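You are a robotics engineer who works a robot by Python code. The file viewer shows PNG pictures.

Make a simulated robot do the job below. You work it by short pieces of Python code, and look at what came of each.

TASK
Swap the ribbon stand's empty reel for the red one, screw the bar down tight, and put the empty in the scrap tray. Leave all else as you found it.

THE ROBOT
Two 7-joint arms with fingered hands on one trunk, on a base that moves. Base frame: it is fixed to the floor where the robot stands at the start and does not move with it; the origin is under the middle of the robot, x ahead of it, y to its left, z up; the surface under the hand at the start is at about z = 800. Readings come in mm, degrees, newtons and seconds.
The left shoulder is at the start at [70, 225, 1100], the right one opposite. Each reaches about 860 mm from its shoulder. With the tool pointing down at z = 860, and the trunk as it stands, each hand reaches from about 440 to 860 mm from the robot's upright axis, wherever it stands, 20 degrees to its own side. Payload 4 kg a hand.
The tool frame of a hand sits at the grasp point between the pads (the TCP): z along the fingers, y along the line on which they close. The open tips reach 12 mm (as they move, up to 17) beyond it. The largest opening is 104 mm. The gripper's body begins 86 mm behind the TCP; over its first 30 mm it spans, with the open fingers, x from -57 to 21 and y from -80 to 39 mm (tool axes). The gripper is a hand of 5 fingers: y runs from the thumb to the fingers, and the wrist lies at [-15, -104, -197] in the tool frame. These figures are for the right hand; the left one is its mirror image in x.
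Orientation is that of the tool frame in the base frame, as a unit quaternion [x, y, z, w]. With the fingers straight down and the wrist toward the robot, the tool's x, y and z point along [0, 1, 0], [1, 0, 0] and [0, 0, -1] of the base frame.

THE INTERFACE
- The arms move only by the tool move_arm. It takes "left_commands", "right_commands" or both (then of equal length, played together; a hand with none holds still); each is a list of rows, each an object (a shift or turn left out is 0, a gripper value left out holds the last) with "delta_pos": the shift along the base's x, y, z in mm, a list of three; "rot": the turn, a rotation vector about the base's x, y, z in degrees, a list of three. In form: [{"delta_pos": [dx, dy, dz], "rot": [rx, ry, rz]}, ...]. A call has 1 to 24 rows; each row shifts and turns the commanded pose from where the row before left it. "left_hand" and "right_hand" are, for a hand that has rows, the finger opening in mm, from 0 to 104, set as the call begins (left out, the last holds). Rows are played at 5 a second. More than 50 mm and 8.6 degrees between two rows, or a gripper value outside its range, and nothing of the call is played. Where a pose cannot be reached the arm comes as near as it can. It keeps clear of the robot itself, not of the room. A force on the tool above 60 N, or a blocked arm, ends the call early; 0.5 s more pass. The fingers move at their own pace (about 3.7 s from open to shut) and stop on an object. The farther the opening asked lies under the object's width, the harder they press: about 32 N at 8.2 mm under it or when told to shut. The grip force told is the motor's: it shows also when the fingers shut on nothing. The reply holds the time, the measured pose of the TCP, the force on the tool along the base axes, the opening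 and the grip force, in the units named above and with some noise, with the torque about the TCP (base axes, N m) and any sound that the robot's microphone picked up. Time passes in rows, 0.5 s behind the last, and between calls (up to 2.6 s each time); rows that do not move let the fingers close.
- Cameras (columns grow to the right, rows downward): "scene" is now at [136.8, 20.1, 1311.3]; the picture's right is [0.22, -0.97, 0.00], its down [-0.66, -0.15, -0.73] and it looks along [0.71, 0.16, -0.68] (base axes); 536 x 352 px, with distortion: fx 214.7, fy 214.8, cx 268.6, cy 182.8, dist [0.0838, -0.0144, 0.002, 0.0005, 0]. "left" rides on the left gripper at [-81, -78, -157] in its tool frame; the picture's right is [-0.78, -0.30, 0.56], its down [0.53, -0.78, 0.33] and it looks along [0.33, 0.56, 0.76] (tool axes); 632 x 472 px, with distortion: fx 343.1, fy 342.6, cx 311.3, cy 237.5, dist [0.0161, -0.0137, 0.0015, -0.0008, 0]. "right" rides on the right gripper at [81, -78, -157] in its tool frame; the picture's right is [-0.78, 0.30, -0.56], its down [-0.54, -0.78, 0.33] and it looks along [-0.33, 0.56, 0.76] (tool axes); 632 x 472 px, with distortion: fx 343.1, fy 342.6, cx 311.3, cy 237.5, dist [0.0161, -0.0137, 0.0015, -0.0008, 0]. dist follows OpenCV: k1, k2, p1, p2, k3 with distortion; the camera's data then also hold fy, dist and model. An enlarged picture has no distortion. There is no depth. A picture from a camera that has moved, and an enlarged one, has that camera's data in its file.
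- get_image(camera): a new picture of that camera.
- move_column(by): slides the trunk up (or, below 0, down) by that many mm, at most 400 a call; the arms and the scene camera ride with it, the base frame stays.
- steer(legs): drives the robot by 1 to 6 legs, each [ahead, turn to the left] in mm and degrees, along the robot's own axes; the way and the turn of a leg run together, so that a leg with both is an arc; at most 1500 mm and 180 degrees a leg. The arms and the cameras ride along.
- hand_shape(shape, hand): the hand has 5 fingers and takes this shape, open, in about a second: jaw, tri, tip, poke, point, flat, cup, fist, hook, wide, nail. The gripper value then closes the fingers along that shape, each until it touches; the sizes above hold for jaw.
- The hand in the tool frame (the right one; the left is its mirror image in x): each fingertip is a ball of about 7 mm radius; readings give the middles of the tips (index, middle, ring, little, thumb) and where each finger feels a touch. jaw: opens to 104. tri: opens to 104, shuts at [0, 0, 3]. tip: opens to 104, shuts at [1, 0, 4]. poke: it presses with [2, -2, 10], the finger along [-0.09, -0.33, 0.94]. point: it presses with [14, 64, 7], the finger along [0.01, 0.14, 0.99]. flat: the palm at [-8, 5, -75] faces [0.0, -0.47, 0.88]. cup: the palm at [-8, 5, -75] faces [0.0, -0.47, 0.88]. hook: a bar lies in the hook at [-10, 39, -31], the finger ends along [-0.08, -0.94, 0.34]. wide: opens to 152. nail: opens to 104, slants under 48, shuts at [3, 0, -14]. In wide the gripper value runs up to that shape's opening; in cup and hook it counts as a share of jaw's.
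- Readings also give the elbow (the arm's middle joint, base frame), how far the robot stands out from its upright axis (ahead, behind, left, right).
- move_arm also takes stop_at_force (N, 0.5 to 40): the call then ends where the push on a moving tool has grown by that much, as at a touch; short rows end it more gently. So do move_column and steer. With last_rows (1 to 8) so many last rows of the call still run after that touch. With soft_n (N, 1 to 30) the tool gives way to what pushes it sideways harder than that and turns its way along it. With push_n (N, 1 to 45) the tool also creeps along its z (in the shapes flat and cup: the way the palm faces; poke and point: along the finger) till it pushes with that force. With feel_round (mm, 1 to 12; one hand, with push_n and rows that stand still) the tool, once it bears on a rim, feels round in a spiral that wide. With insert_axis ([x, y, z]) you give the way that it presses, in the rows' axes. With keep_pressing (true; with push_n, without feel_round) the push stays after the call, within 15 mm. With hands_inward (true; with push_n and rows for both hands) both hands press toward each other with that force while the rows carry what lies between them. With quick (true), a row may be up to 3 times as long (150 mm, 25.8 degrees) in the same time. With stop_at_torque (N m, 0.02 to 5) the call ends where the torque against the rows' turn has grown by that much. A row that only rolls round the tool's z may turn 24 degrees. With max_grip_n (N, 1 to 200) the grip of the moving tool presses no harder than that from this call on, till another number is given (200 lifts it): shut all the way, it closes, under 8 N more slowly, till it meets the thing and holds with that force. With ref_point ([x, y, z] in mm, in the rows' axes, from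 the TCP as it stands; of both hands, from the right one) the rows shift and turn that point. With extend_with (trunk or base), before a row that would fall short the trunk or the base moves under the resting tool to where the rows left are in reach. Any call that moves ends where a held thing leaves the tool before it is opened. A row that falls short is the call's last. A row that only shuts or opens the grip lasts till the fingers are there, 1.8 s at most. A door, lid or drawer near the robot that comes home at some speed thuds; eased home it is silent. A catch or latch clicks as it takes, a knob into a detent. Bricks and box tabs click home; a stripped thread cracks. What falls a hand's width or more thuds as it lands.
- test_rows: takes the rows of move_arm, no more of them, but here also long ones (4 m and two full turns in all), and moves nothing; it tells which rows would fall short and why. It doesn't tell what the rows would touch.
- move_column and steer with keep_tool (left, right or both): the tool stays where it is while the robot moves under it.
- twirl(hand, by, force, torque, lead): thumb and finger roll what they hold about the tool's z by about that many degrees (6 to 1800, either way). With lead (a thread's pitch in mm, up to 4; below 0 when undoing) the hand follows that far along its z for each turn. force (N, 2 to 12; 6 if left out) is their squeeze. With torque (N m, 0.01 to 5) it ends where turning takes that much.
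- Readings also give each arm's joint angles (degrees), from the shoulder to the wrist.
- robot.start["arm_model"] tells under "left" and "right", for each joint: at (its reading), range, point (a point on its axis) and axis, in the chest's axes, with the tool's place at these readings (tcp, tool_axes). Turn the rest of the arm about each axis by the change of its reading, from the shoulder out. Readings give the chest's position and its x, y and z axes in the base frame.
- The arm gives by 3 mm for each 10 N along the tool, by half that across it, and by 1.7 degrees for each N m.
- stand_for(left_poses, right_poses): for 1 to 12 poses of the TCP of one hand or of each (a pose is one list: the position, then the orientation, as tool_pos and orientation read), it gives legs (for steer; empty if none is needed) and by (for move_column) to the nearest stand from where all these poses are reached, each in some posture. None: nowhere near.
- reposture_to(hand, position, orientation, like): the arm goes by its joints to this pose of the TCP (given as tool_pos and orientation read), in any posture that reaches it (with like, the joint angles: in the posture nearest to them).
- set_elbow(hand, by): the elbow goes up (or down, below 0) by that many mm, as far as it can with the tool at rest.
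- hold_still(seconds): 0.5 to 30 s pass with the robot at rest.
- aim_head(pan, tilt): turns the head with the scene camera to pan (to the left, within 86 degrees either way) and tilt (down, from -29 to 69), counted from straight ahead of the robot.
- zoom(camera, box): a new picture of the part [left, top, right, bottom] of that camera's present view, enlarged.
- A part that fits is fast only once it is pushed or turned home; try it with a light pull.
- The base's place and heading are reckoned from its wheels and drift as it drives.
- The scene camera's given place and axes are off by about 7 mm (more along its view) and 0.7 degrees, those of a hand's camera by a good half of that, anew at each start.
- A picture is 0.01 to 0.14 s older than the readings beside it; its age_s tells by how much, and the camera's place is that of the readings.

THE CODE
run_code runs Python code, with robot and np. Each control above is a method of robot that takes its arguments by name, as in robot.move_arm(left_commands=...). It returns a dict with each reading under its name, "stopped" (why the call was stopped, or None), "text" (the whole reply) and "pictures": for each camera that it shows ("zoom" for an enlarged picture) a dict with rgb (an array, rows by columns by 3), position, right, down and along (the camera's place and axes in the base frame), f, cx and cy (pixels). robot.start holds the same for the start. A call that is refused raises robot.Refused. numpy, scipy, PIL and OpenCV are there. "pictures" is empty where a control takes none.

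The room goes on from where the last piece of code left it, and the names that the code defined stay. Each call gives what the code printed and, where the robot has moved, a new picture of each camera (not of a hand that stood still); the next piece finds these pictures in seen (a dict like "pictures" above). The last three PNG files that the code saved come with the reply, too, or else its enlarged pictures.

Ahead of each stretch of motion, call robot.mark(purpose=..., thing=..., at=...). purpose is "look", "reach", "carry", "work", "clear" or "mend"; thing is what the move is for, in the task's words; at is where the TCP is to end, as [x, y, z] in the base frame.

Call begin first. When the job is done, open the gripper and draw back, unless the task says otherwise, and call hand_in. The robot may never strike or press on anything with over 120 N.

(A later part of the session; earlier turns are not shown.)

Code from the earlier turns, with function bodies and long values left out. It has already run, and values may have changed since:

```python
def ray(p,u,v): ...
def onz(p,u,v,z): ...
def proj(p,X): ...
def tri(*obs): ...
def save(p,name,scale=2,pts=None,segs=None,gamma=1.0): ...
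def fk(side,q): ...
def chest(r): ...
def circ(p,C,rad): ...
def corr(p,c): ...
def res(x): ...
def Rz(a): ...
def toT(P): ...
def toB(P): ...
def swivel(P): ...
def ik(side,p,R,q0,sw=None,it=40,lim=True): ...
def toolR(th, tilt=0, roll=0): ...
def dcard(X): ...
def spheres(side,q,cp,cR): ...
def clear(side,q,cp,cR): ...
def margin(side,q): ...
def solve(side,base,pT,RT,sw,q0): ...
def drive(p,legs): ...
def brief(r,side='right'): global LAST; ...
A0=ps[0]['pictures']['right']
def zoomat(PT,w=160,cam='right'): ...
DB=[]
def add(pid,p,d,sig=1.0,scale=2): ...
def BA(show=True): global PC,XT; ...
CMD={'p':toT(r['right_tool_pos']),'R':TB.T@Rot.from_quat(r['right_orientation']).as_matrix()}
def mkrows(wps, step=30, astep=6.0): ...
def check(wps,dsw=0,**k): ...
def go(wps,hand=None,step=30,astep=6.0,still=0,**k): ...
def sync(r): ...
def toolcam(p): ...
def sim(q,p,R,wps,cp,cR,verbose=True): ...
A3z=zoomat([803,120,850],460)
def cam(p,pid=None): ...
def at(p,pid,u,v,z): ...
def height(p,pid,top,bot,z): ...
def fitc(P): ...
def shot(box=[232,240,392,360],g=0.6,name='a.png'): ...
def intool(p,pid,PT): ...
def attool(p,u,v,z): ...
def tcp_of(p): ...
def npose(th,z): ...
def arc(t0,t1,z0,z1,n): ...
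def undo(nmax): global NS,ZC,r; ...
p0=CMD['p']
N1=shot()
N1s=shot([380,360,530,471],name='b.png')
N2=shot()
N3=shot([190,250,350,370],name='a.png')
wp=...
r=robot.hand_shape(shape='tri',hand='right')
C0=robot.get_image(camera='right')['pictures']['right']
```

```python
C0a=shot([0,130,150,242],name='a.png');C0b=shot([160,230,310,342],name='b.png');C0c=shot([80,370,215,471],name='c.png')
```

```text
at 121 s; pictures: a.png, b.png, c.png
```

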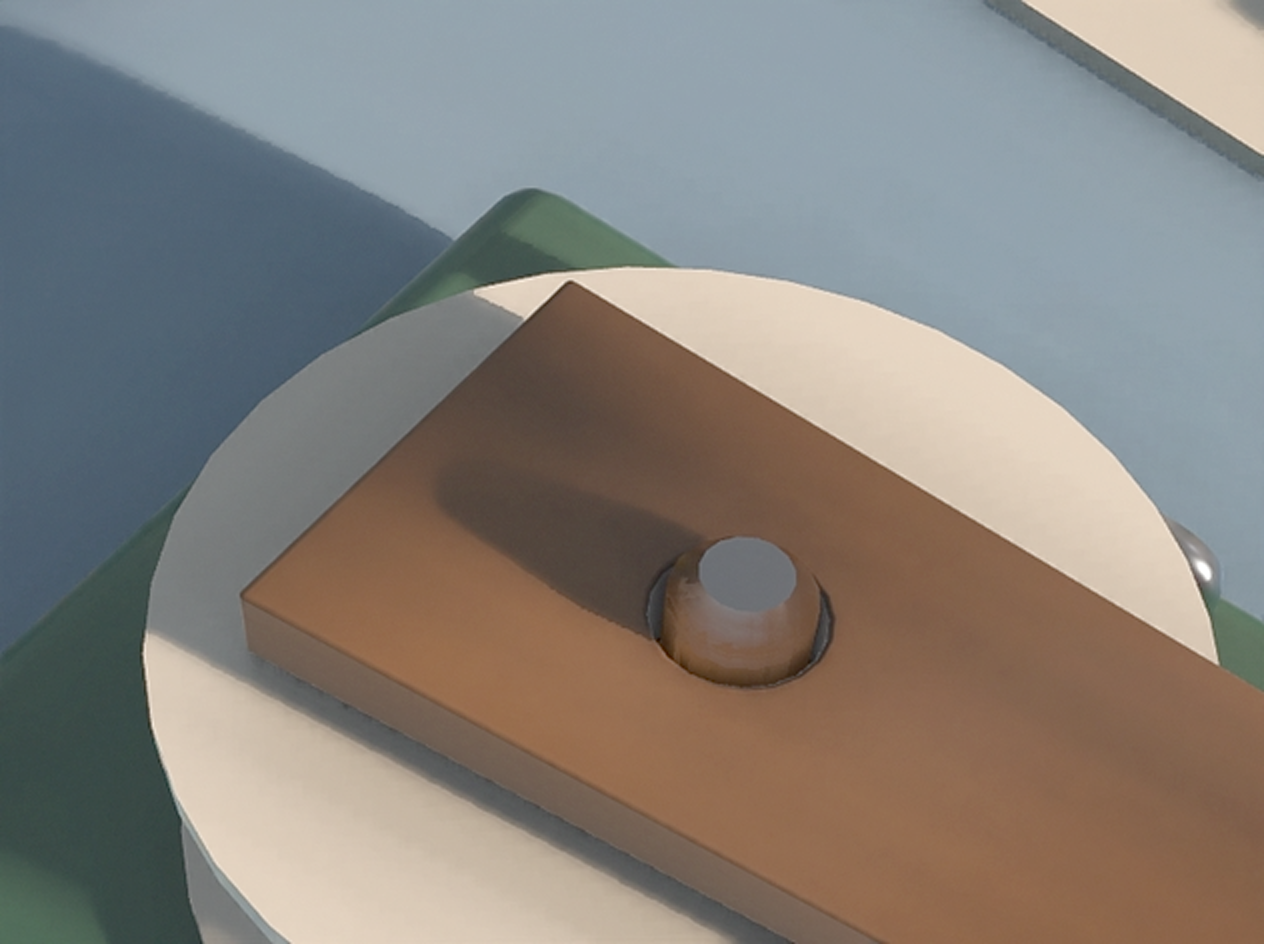

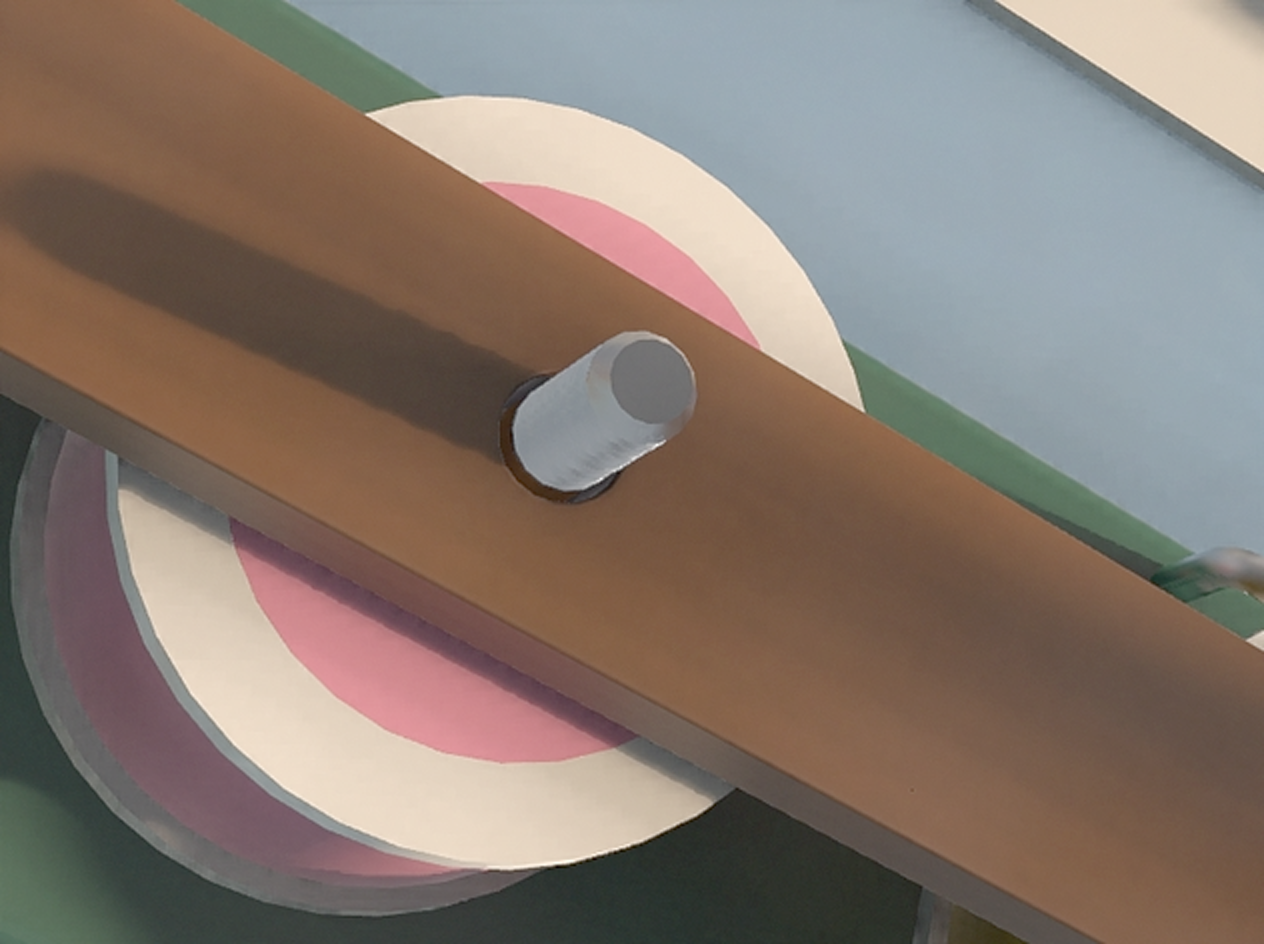

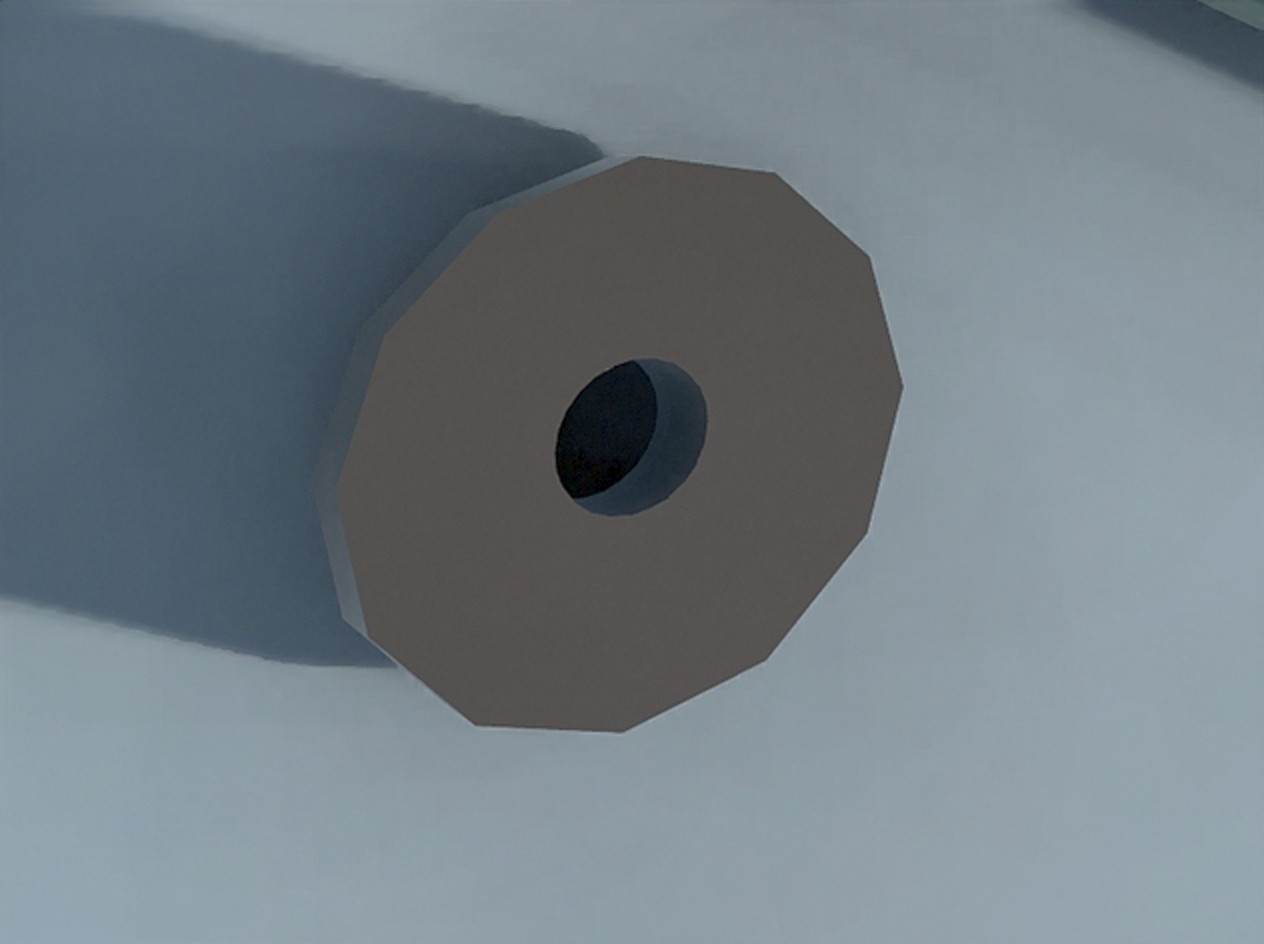

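```python
DB[:]=[d for d in DB if not(d[0]=='B1' and d[2].startswith('bar'))]
add('C0',C0a,{'pinR':(747.5,574),'barNR':(570,282),'barFR':(243,596)},1.0)
add('C0',C0b,{'pinM':(652,380.5)},1.0);add('C0',C0c,{'nutP':(631.5,437)},1.0);add('N3',N3,{'nutP':(697,474)},1.0)
add('C0',C0,{'strutR':(390,328),'footR':(166,210)},0.6);add('A0',A0,{'footR':(17,805)},0.6)
BA();print({k:v.round(1).tolist() for k,v in PC.items()})
zb=XT['barFR'][2]
print('thick',height(C0a,'C0',(243,596),(251,653),zb))
print('holeR',fitc([at(C0a,'C0',u,v,zb) for u,v in [(646,610),(832,622),(750,687),(675,557),(818,580)]]))
print('holeM',fitc([at(C0b,'C0',u,v,zb) for u,v in [(499,432),(570,503),(540,376),(612,483)]]))
for z in (844,847,850): print(z,fitc([at(C0a,'C0',u,v,z) for u,v in [(640,267),(143,650),(265,400),(288,940),(1050,395),(1218,655)]]),fitc([at(A3z,'A3',u,v,z) for u,v in [(385,628),(210,800),(335,927),(510,770),(440,885),(280,670)]]))
V=np.array([at(C0c,'C0',u,v,XT['nutP'][2]) for u,v in [(642,156),(775,173),(869,256),(903,386),(867,532),(767,659),(623,732),(476,725),(370,640),(337,497),(385,337),(498,213)]])
c=V.mean(0);print(c,np.linalg.norm(V-c,axis=1).round(1),(np.degrees(np.arctan2(*(V-c)[:,[1,0]].T))%30).round(1))
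print(tcp_of(C0a),intool(C0a,'C0',XT['pinR']),intool(C0a,'C0',XT['pinM']))
```

```text
cam [-1.64 -0.66 -3.15 -0.06  0.04  0.3 ] sd [0.66 0.6  1.01 0.12 0.14 0.17] rms 0.49 max 1.8
TL [ 668.1  418.3 1064.2] [2.2 3.5 2.4]
barFL [814.9 243.9 855.6] [0.4 0.6 1.1]
barFR [811.2  34.7 855.7] [0.5 0.4 1.1]
barNL [787.3 244.5 855.6] [0.5 0.6 1.1]
barNR [783.5  35.1 855.5] [0.5 0.4 1.1]
baseFL [840.7 263.2 814.1] [0.6 0.8 1.6]
baseNL [762.3 263.7 814.2] [0.6 0.9 1.6]
footL [709.1 419.3 803.3] [1.  1.1 1.4]
footR [ 7.110e+02 -4.000e-01  8.023e+02] [0.9 0.8 1.7]
nutC [799.3 139.4 871. ] [0.3 0.5 1.2]
nutP [876.2 141.8 814.8] [0.3 0.4 1.5]
pinL [800.8 223.8 862.2] [0.4 0.4 1.1]
pinM [799.2 139.2 872.6] [0.3 0.3 1. ]
pinR [797.7  54.6 862.2] [0.4 0.4 1.1]
strutL [699.  334.3 803.3] [0.8 1.  1.4]
strutR [701.2  83.5 803.3] [0.5 0.6 1.4]
tabBL [989.3 599.1 801. ] [1.9 1.8 2.1]
{'3': [0.1, 0.1, -0.0, -0.1, 0.1, -0.1], 'A0': [0.1, 0.3, -0.3, -0.1, 0.1, -0.0], 'A1': [-0.2, -0.6, 0.2, 0.1, 0.0, 0.2], 'A2': [-0.2, -0.1, 0.2, -0.0, -0.1, 0.0], 'A3': [0.1, 0.8, -0.1, 0.0, -0.0, -0.1], 'A4': [0.3, 0.2, 0.2, -0.0, 0.0, -0.0], 'B0': [0.0, -0.4, 0.1, 0.1, 0.0, -0.0], 'B1': [0.2, 0.2, -0.1, -0.0, 0.0, -0.0], 'C0': [-0.2, -0.4, -0.3, 0.1, -0.1, 0.0], 'N1': [-0.2, 0.3, -0.1, -0.0, -0.0, 0.0], 'N3': [-0.1, -0.2, 0.0, 0.0, -0.0, 0.0]}
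thick (np.float64(8.1), array([-0.2,  0. ]))
holeR (array([797.4,  54.5,   4.9]), np.float64(0.05))
holeM (array([798.9, 139.4,   4.8]), np.float64(0.01))
844 (array([796. ,  53.9,  29.5]), np.float64(0.11)) (array([797.9,  54.9,  29.4]), np.float64(0.21))
847 (array([797.2,  54.5,  29.1]), np.float64(0.11)) (array([797.5,  54.6,  29.1]), np.float64(0.21))
850 (array([798.4,  55. ,  28.6]), np.float64(0.11)) (array([797.1,  54.3,  28.7]), np.float64(0.21))
[876.25840008 141.88104718 814.7531851 ] [16.  16.  16.  16.  15.9 15.9 15.9 15.9 16.  15.9 16.  16. ] [27.9 28.1 28.3 28.2 28.2 28.3 27.9 27.9 28.6 29.  28.3 28.1]
(array([800.4, 178.7, 893.6]), array([-0.006,  0.004, -1.   ])) [123.5   0.6  31.3] [38.8  0.3 21.1]
at 121 s; pictures: none, as the robot has not moved
```

```python
robot.mark(purpose="reach",thing="bar",at=toB([799.4,183,856.3]).tolist())
r=go([([799.6,183.2,872],toolR(179),3),([799.4,183.2,856.3],None,4)],hand=42);print(r['right_fingertips'])
C1=shot([200,220,400,370],name='a.png');print(tcp_of(C1),intool(C1,None,XT['pinR']),intool(C1,None,XT['pinM']))
```

```text
t 124.4 stop None | T [799.4 181.5 854.2] th 179.2 z [-0.005  0.004 -1.   ] | F [ 0.3 -0.2  0.3] M [ 0.01  0.02 -0.01] w 42.7 g 0.0
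   q [ 50.6  47.3 -68.3  47.3 -78.1  94.2  40.2] sw 92 clr (31, 'wrist-back') chest [ 180.3  141.2 1324.6]
   cmd [799.4 183.2 856.3] {"right joints allow a turn about the tool's z of": [100.0, -240.0]}
[[9.4, 27.9, 3.9], [-9.2, 28.6, 4.0], [-25.3, -7.0, -55.0], [-37.5, -7.7, -61.8], [-0.4, -29.4, 2.9]]
(array([797.2, 182.3, 853.7]), array([-0.005,  0.004, -1.   ])) [127.7  -2.4  -8.9] [ 43.   -2.6 -19.1]
at 124 s; pictures: scene, right, a.png
```

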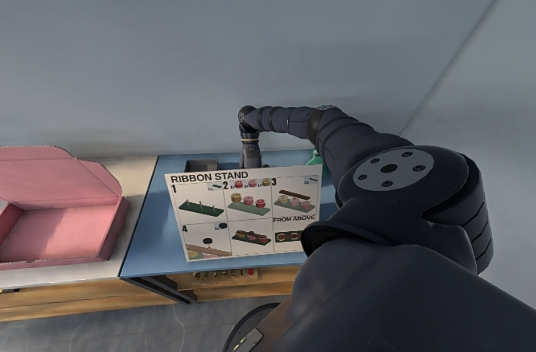

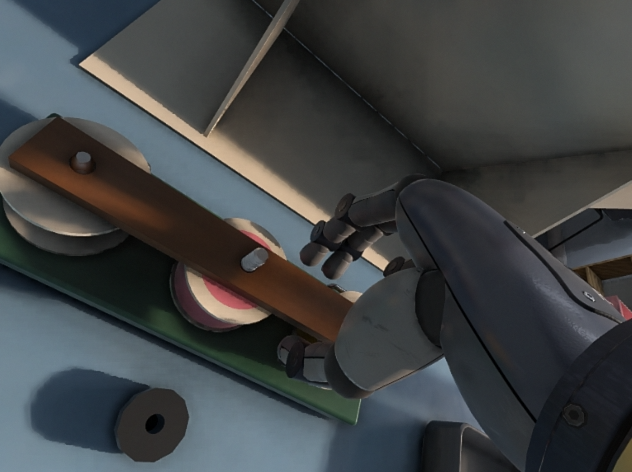

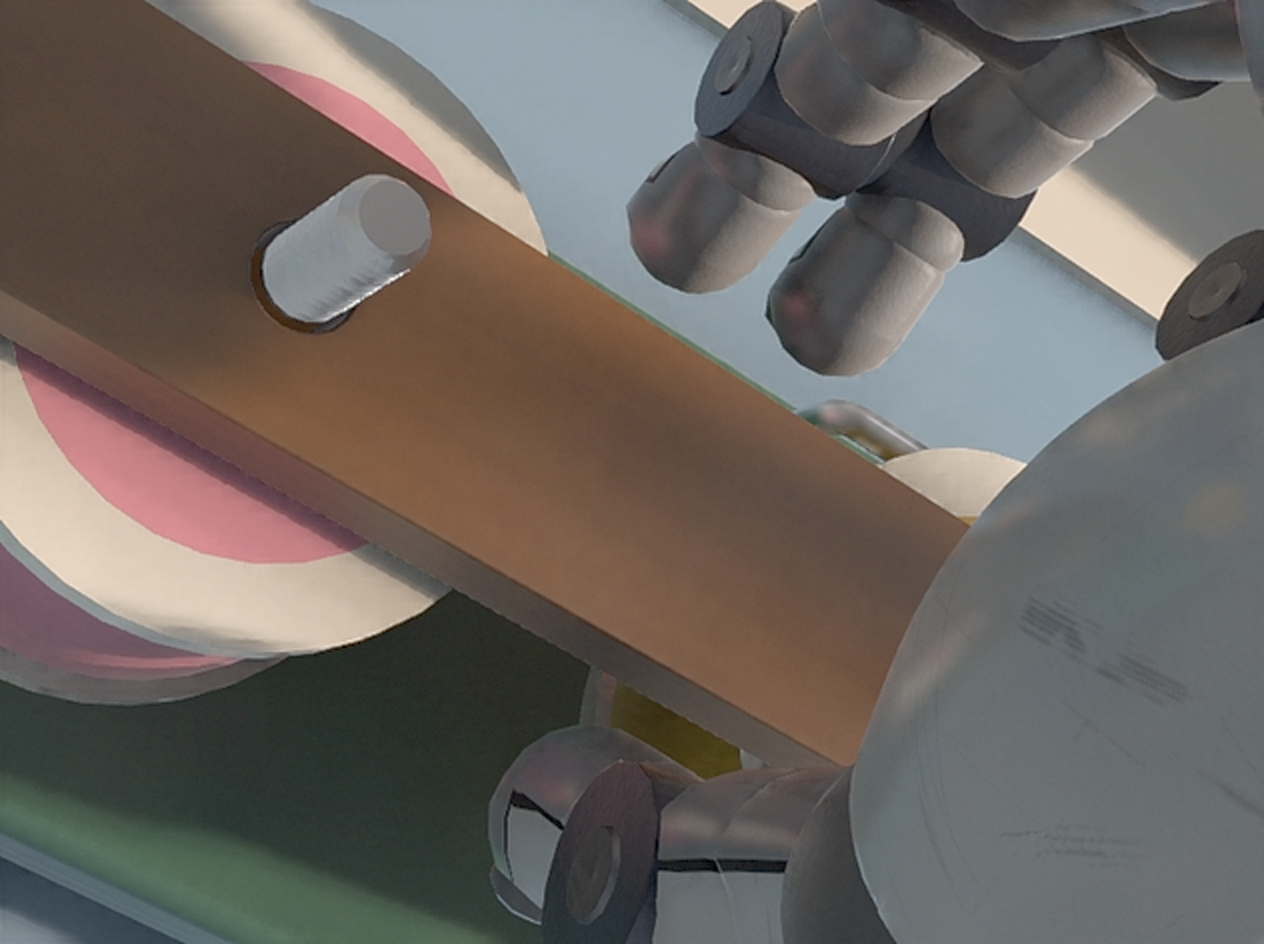

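```python
r=go([(CMD['p']+[0.7,0,1.3],None)],hand=0,max_grip_n=12,still=4);print(r['right_fingertips'])
C2=shot([200,220,400,370],name='a.png');print(tcp_of(C2),intool(C2,None,XT['pinR']),intool(C2,None,XT['pinM']))
C2w=shot([0,100,330,346],name='b.png')
```

```text
t 125.9 stop None | T [800.4 183.3 856.1] th 179.2 z [-0.005  0.007 -1.   ] | F [-0.3 -0.1  0.7] M [-0.03 -0.01 -0.06] w 24.3 g 11.8
   q [ 50.8  47.4 -68.3  47.4 -78.1  94.4  40.2] sw 92 clr (30, 'wrist-back') chest [ 180.4  141.1 1324.6]
   cmd [800.1 183.2 857.6] {'left_mean force': [-0.17, -0.09, 0.12], 'right_mean force': [-0.08, 0.0, -0.11], 'right_touch': [[9.0, 13.1, 3.9], [-8.6, 13.1, 2.3], None, None, [0.8, -14.7, 2.8]], "right joints allow a turn about the tool's z of": [100.0, -240.0]}
[[9.3, 18.1, 3.3], [-9.1, 18.1, 2.8], [-25.8, -7.0, -58.1], [-35.7, -9.0, -63.6], [0.3, -19.6, 2.3]]
(array([798.5, 182.5, 855.6]), array([-0.006,  0.004, -1.   ])) [127.9  -1.   -7.1] [ 43.2  -1.2 -17.2]
at 126 s; pictures: scene, right, a.png, b.png
```

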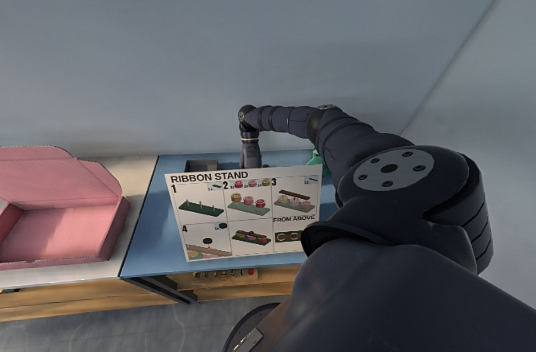

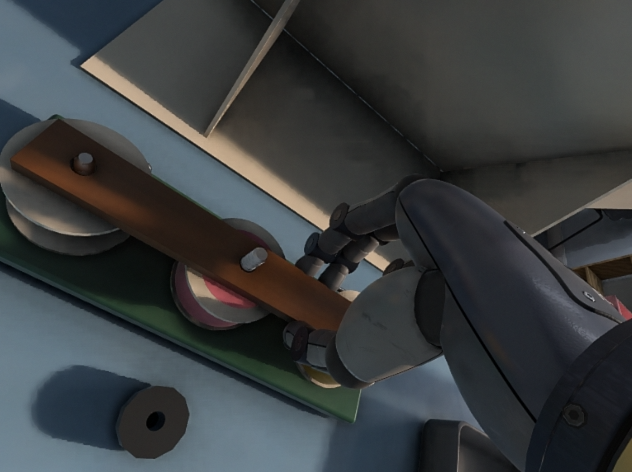

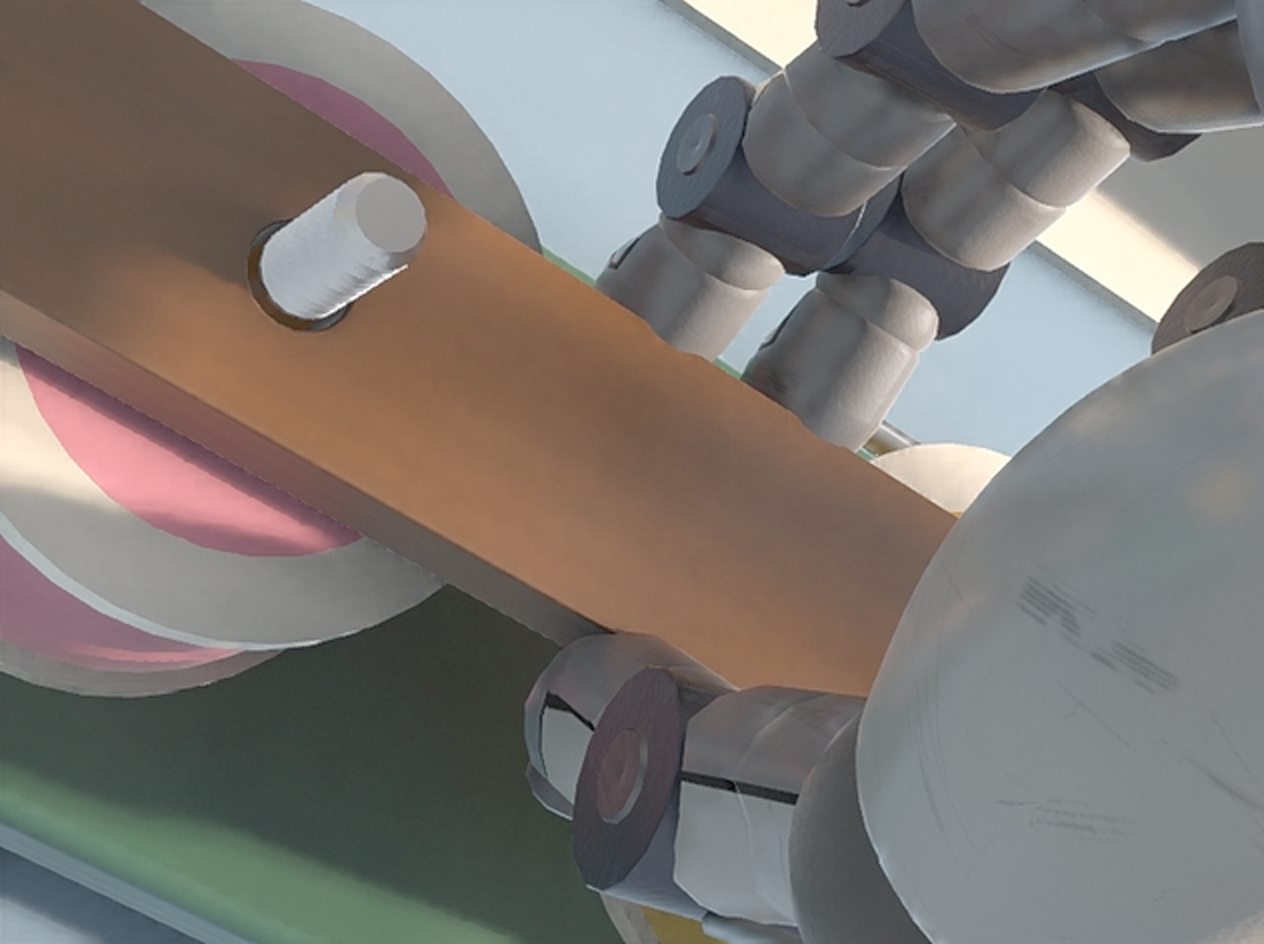

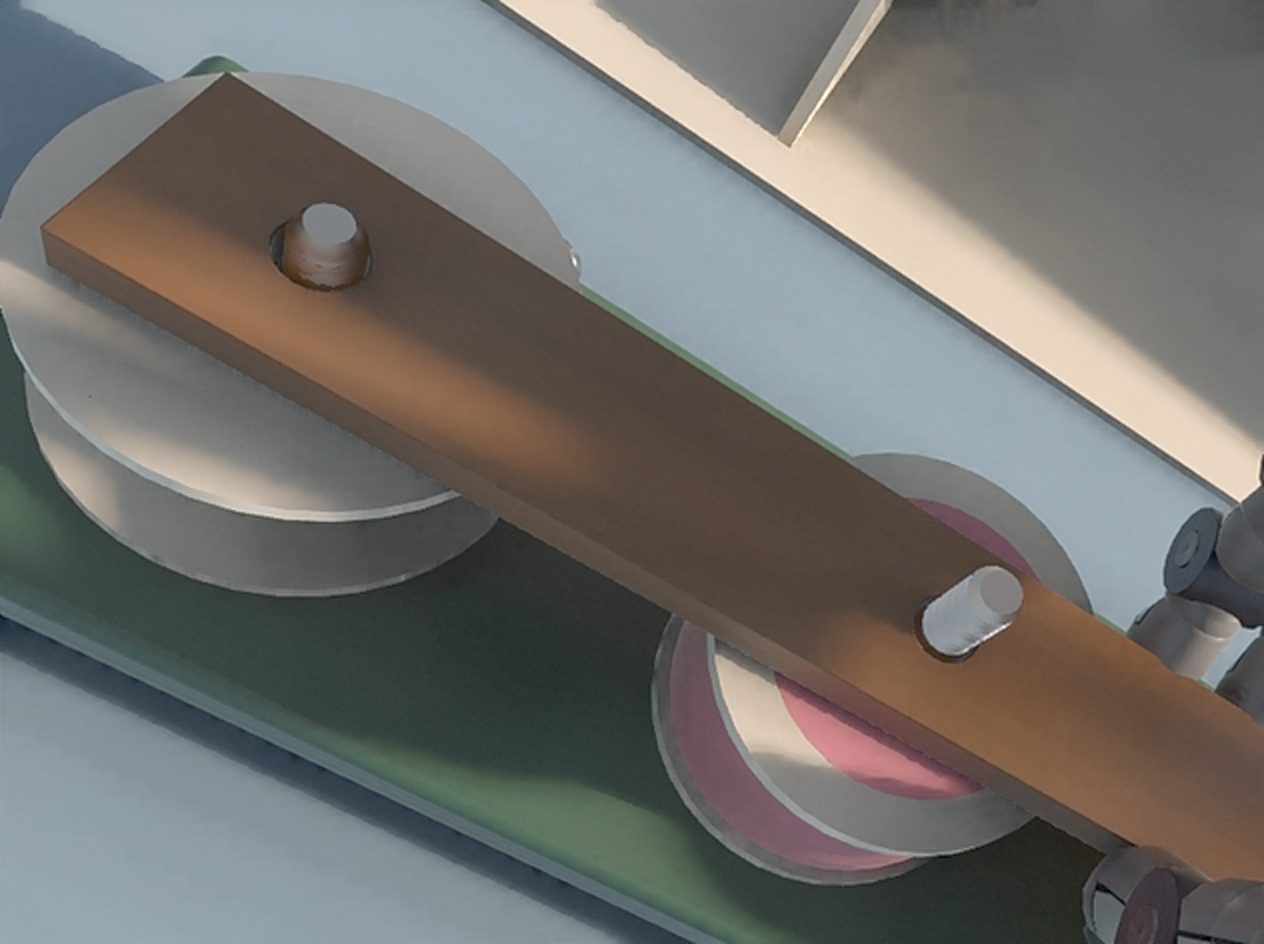

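```python
BAR_CMD=CMD['p'].copy()
robot.mark(purpose="carry",thing="bar, set aside on the table",at=toB([700,-100,812]).tolist())
r=go([(BAR_CMD+[0,0,36],None,4)],stop_at_force=8);print(r['right_fingertips'])
C3w=shot([0,100,330,346],name='b.png');print(tcp_of(C3w))
```

```text
t 128.1 stop None | T [800.6 182.7 892. ] th 179.2 z [-0.005  0.007 -1.   ] | F [ 0.1 -0.1  0.4] M [ 0.03 -0.01  0.01] w 23.5 g 12.2
   q [ 52.5  51.3 -67.4  54.5 -77.1  96.7  44.8] sw 93 clr (30, 'wrist-back') chest [ 180.4  141.  1324.6]
   cmd [800.1 183.2 893.6] {'right_touch': [[7.9, 13.7, 4.4], [-9.0, 12.3, 3.1], None, None, [0.3, -15.1, 2.9]], "right joints allow a turn about the tool's z of": [100.0, -240.0]}
[[7.8, 17.9, 4.8], [-9.1, 18.1, 2.8], [-24.9, -4.2, -66.7], [-37.5, -5.2, -71.2], [0.3, -19.6, 2.3]]
(array([800.2, 181.9, 892. ]), array([-0.005,  0.004, -1.   ]))
at 128 s; pictures: scene, right, b.png
```

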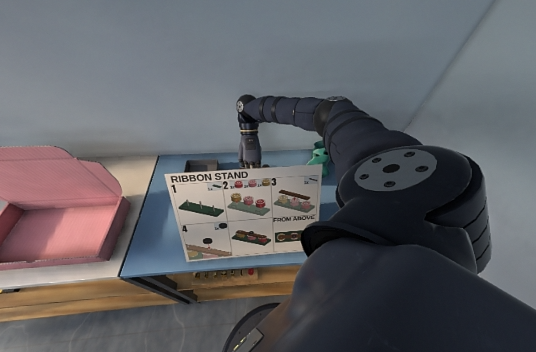

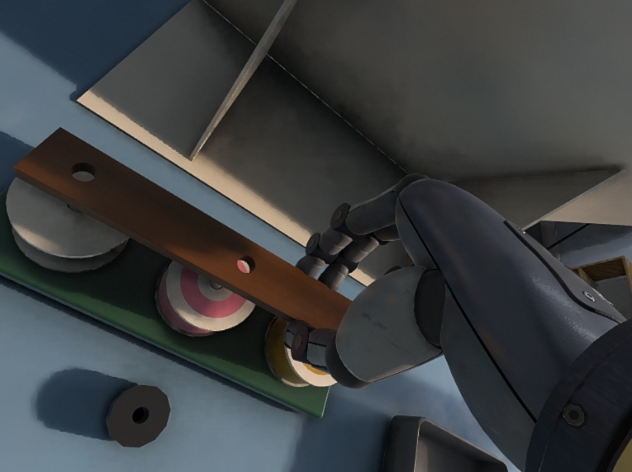

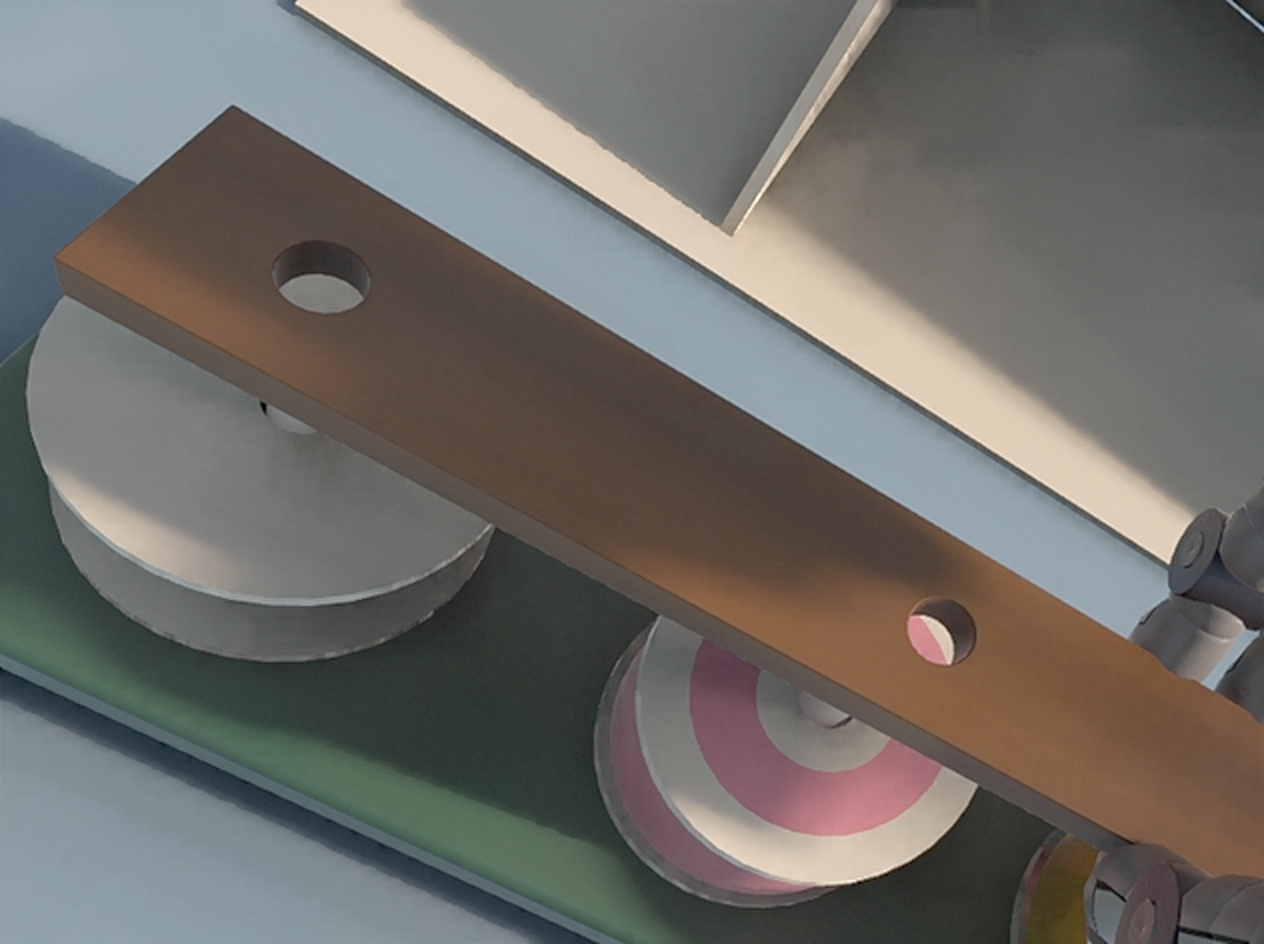

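```python
wp=[([798,160,901],None,13),([790,20,902],None,28),([768,-60,892],None,28),([725,-96,860],None,25),([712,-98,830],None,15)]
check(wp)
r=go(wp);print(r['right_fingertips'])
C4=robot.get_image(camera='right')['pictures']['right'];print(tcp_of(C4))
```

```text
fixed 17 rows; worst (31, 'wrist-back', [799.0, 172.0, 897.0]) err 0.2 q [-24.  59.   8.  75. -98.  99.  26.] sw 93
minnorm 17 rows; worst (31, 'wrist-back', [799.0, 172.0, 897.0]) err 0.2 q [ 22.  83. -75.  75. -60.  71.  21.] sw 46
every row is in reach
right fingertips at the last pose, as now bent (base frame): [[691.0, 123.0, 824.0], [686.0, 139.0, 825.0], [702.0, 161.0, 894.0], [700.0, 173.0, 899.0], [725.0, 142.0, 825.0]]
t 132.0 stop None | T [712.3 -99.3 826.9] th 179.2 z [-0.005 -0.003 -1.   ] | F [ 0.2 -0.4 -0.6] M [ 0.03 -0.02 -0.01] w 23.5 g 12.5
   q [ 20.8  82.4 -73.8  74.  -60.6  71.3  20.4] sw 46 clr (94, 'palm-card') chest [ 180.5  141.  1324.6]
   cmd [712. -98. 830.] {'right_touch': [[8.7, 12.7, 3.6], [-9.5, 13.1, 2.7], None, None, [-0.4, -15.1, 3.1]], "right joints allow a turn about the tool's z of": [180.0, -130.0]}
[[7.8, 17.9, 4.8], [-9.1, 18.1, 2.8], [-24.9, -4.2, -66.7], [-37.5, -5.2, -71.2], [0.3, -19.6, 2.3]]
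(array([711.3, -99.2, 827.1]), array([-0.005, -0.004, -1.   ]))
at 132 s; pictures: scene, right
```

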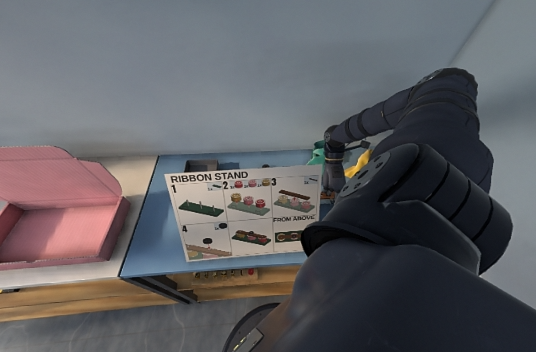

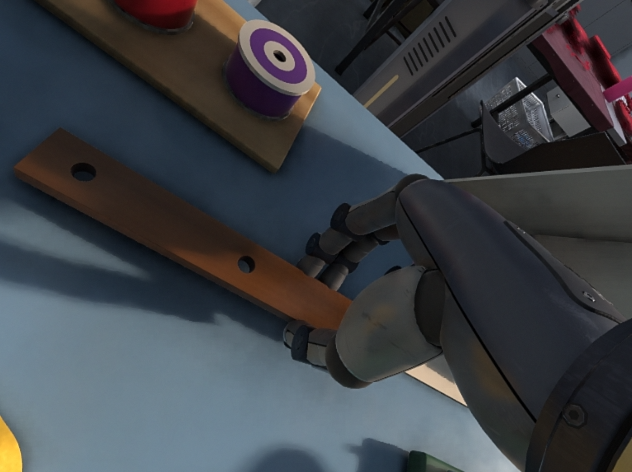

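```python
r=go([([712,-98,818],None,4),([712,-98,808],None,1.5)],stop_at_force=2.5);print(r['right_fingertips'])
C5=shot([0,100,380,384],name='a.png');print(tcp_of(C5))
```

```text
t 134.2 stop stopped in row 9 (right hand): the force on the tool changed by as much as was asked; the commanded pose now lies on the row's line, as far along as the tool got | T [712.3 -98.8 812.6] th 179.2 z [-0.002 -0.004 -1.   ] | F [ 0.  -0.5  0.5] M [ 0.01 -0.    0.01] w 23.5 g 12.0
   q [ 20.4  80.  -73.9  71.3 -60.9  70.8  19.6] sw 47 clr (94, 'fore-card') chest [ 180.2  141.1 1324.5]
   cmd [712.3 -98.8 812.6] {'right_touch': [[8.8, 12.2, 4.5], [-7.9, 13.0, 3.2], None, None, [-0.1, -14.8, 2.7]], "right joints allow a turn about the tool's z of": [180.0, -130.0], 'stopped in row 9 (right hand)': "the force on the tool changed by as much as was asked; the commanded pose now lies on the row's line, as far along as the tool got"}
[[7.8, 17.9, 4.8], [-9.1, 18.1, 2.8], [-24.9, -4.2, -66.7], [-37.5, -5.2, -71.2], [0.3, -19.6, 2.3]]
(array([712.1, -99.7, 812.5]), array([-0.005, -0.003, -1.   ]))
at 134 s; pictures: scene, right, a.png
```

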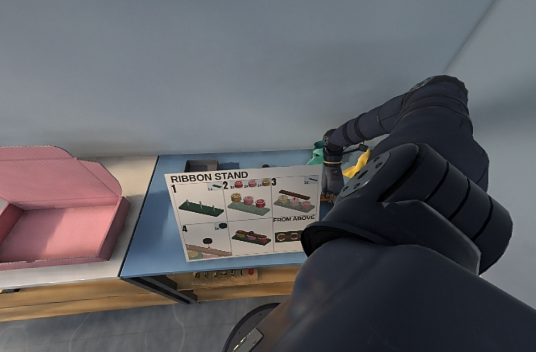

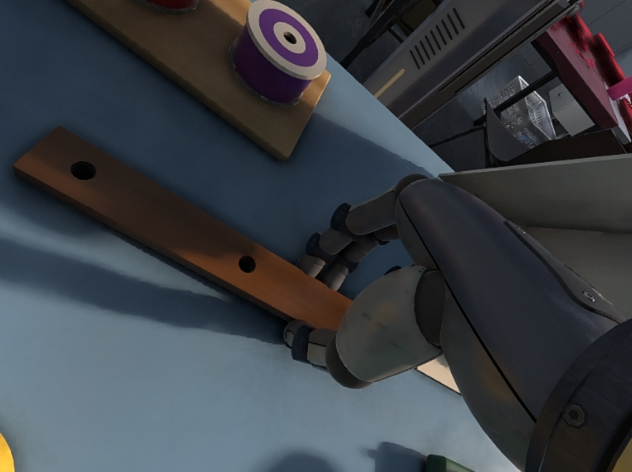

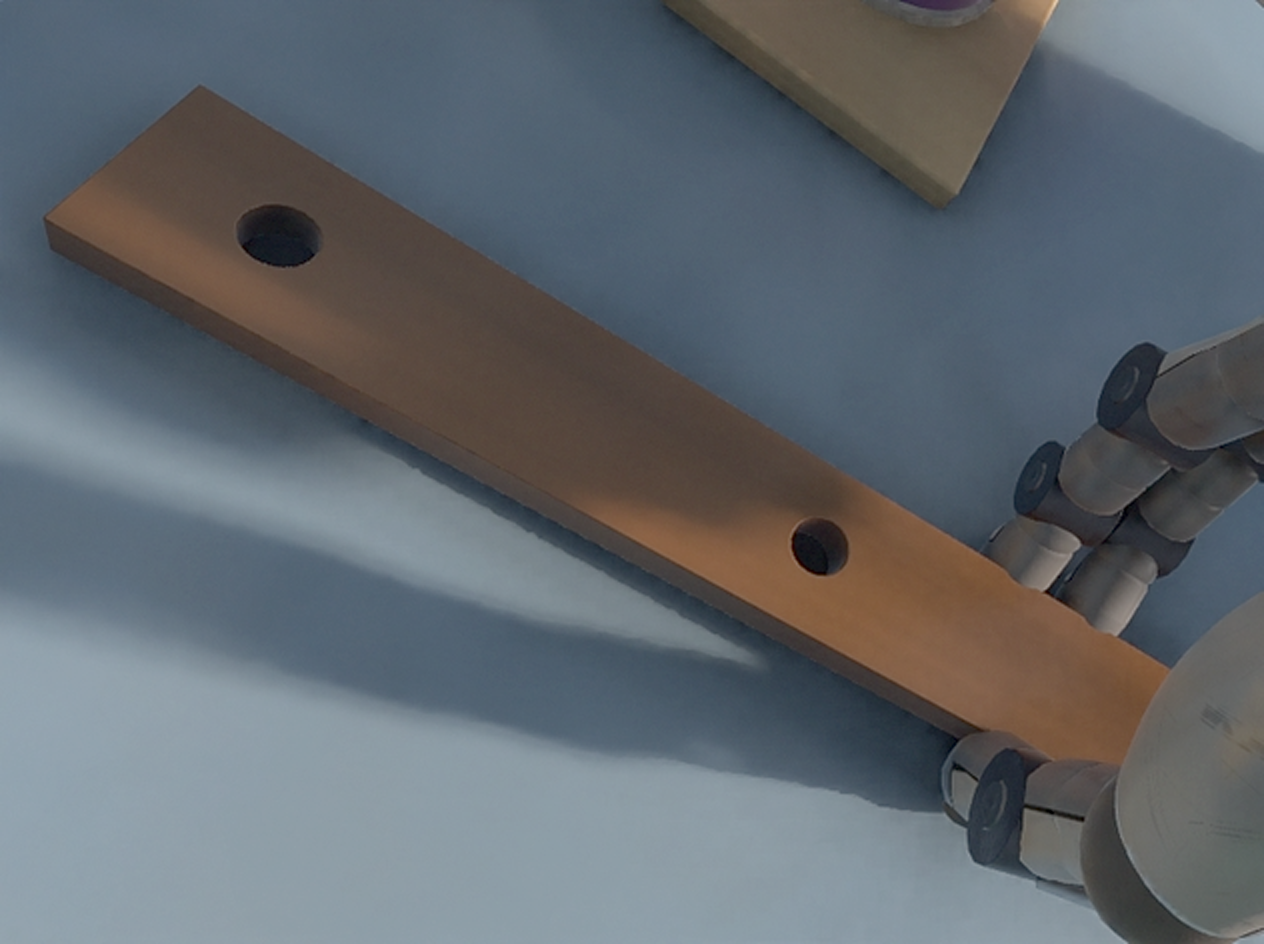

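```python
robot.mark(purpose="clear",thing="bar, set aside on the table",at=toB([716,-98,870]).tolist())
r=go([(CMD['p'],None),(CMD['p']+[0,0,8],toolR(179),8),([716,-98,870],None,20)],hand=42)
C6=robot.get_image(camera='right')['pictures']['right'];save(C6,'b.png',gamma=0.6);print(tcp_of(C6))
wp=[([765,-70,900],toolR(168),28),([797,10,900],toolR(148),28),([799,55,885],toolR(130),18)]
check(wp)
robot.mark(purpose="reach",thing="empty reel",at=toB([798,55,848]).tolist())
r=go(wp,hand=74);print(r['right_fingertips'])
E0=shot([170,220,420,407],name='a.png');print(tcp_of(E0),intool(E0,None,XT['pinR']))
```

```text
t 136.5 stop None | T [714.2 -97.9 869. ] th 179.0 z [-0.001  0.004 -1.   ] | F [ 0.7 -1.5 -0.1] M [-0.04 -0.01 -0.01] w 42.5 g 0.1
   q [ 21.6  88.6 -72.   80.6 -59.6  73.1  22.3] sw 47 clr (78, 'palm-card') chest [ 180.   141.  1324.6]
   cmd [716. -98. 870.] {"right joints allow a turn about the tool's z of": [180.0, -140.0]}
(array([714.8, -96.3, 869.7]), array([-0.   ,  0.006, -1.   ]))
fixed 10 rows; worst (41, 'wrist-back', [797.0, 10.0, 900.0]) err 0.1 q [  83.   76. -132.   70.  -27.   59.   54.] sw 47
minnorm 10 rows; worst (41, 'wrist-back', [797.0, 10.0, 900.0]) err 0.0 q [ 30.  78. -64.  70. -48.  66.  65.] sw 68
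every row is in reach
right fingertips at the last pose, as now bent (base frame): [[710.0, 317.0, 880.0], [719.0, 331.0, 880.0], [757.0, 327.0, 939.0], [765.0, 337.0, 946.0], [763.0, 295.0, 881.0]]
t 139.1 stop None | T [799.   55.4 883.3] th 129.9 z [ 0.003  0.007 -1.   ] | F [0.8 0.2 0. ] M [ 0.01  0.03 -0.01] w 72.5 g 0.0
   q [ 29.1  78.3 -62.5  70.7 -48.   65.7  64.5] sw 67 clr (59, 'wrist-back') chest [ 180.2  141.1 1324.6]
   cmd [799.  55. 885.] {"right joints allow a turn about the tool's z of": [240.0, -220.0]}
[[9.2, 43.5, 4.1], [-7.8, 43.7, 3.8], [-24.8, -7.0, -55.3], [-37.0, -8.0, -61.7], [0.3, -44.8, 3.2]]
(array([796.9,  55.2, 885.2]), array([-0.001,  0.007, -1.   ])) [-0.1 -1.2 23.1]
at 139 s; pictures: scene, right, b.png, a.png
```

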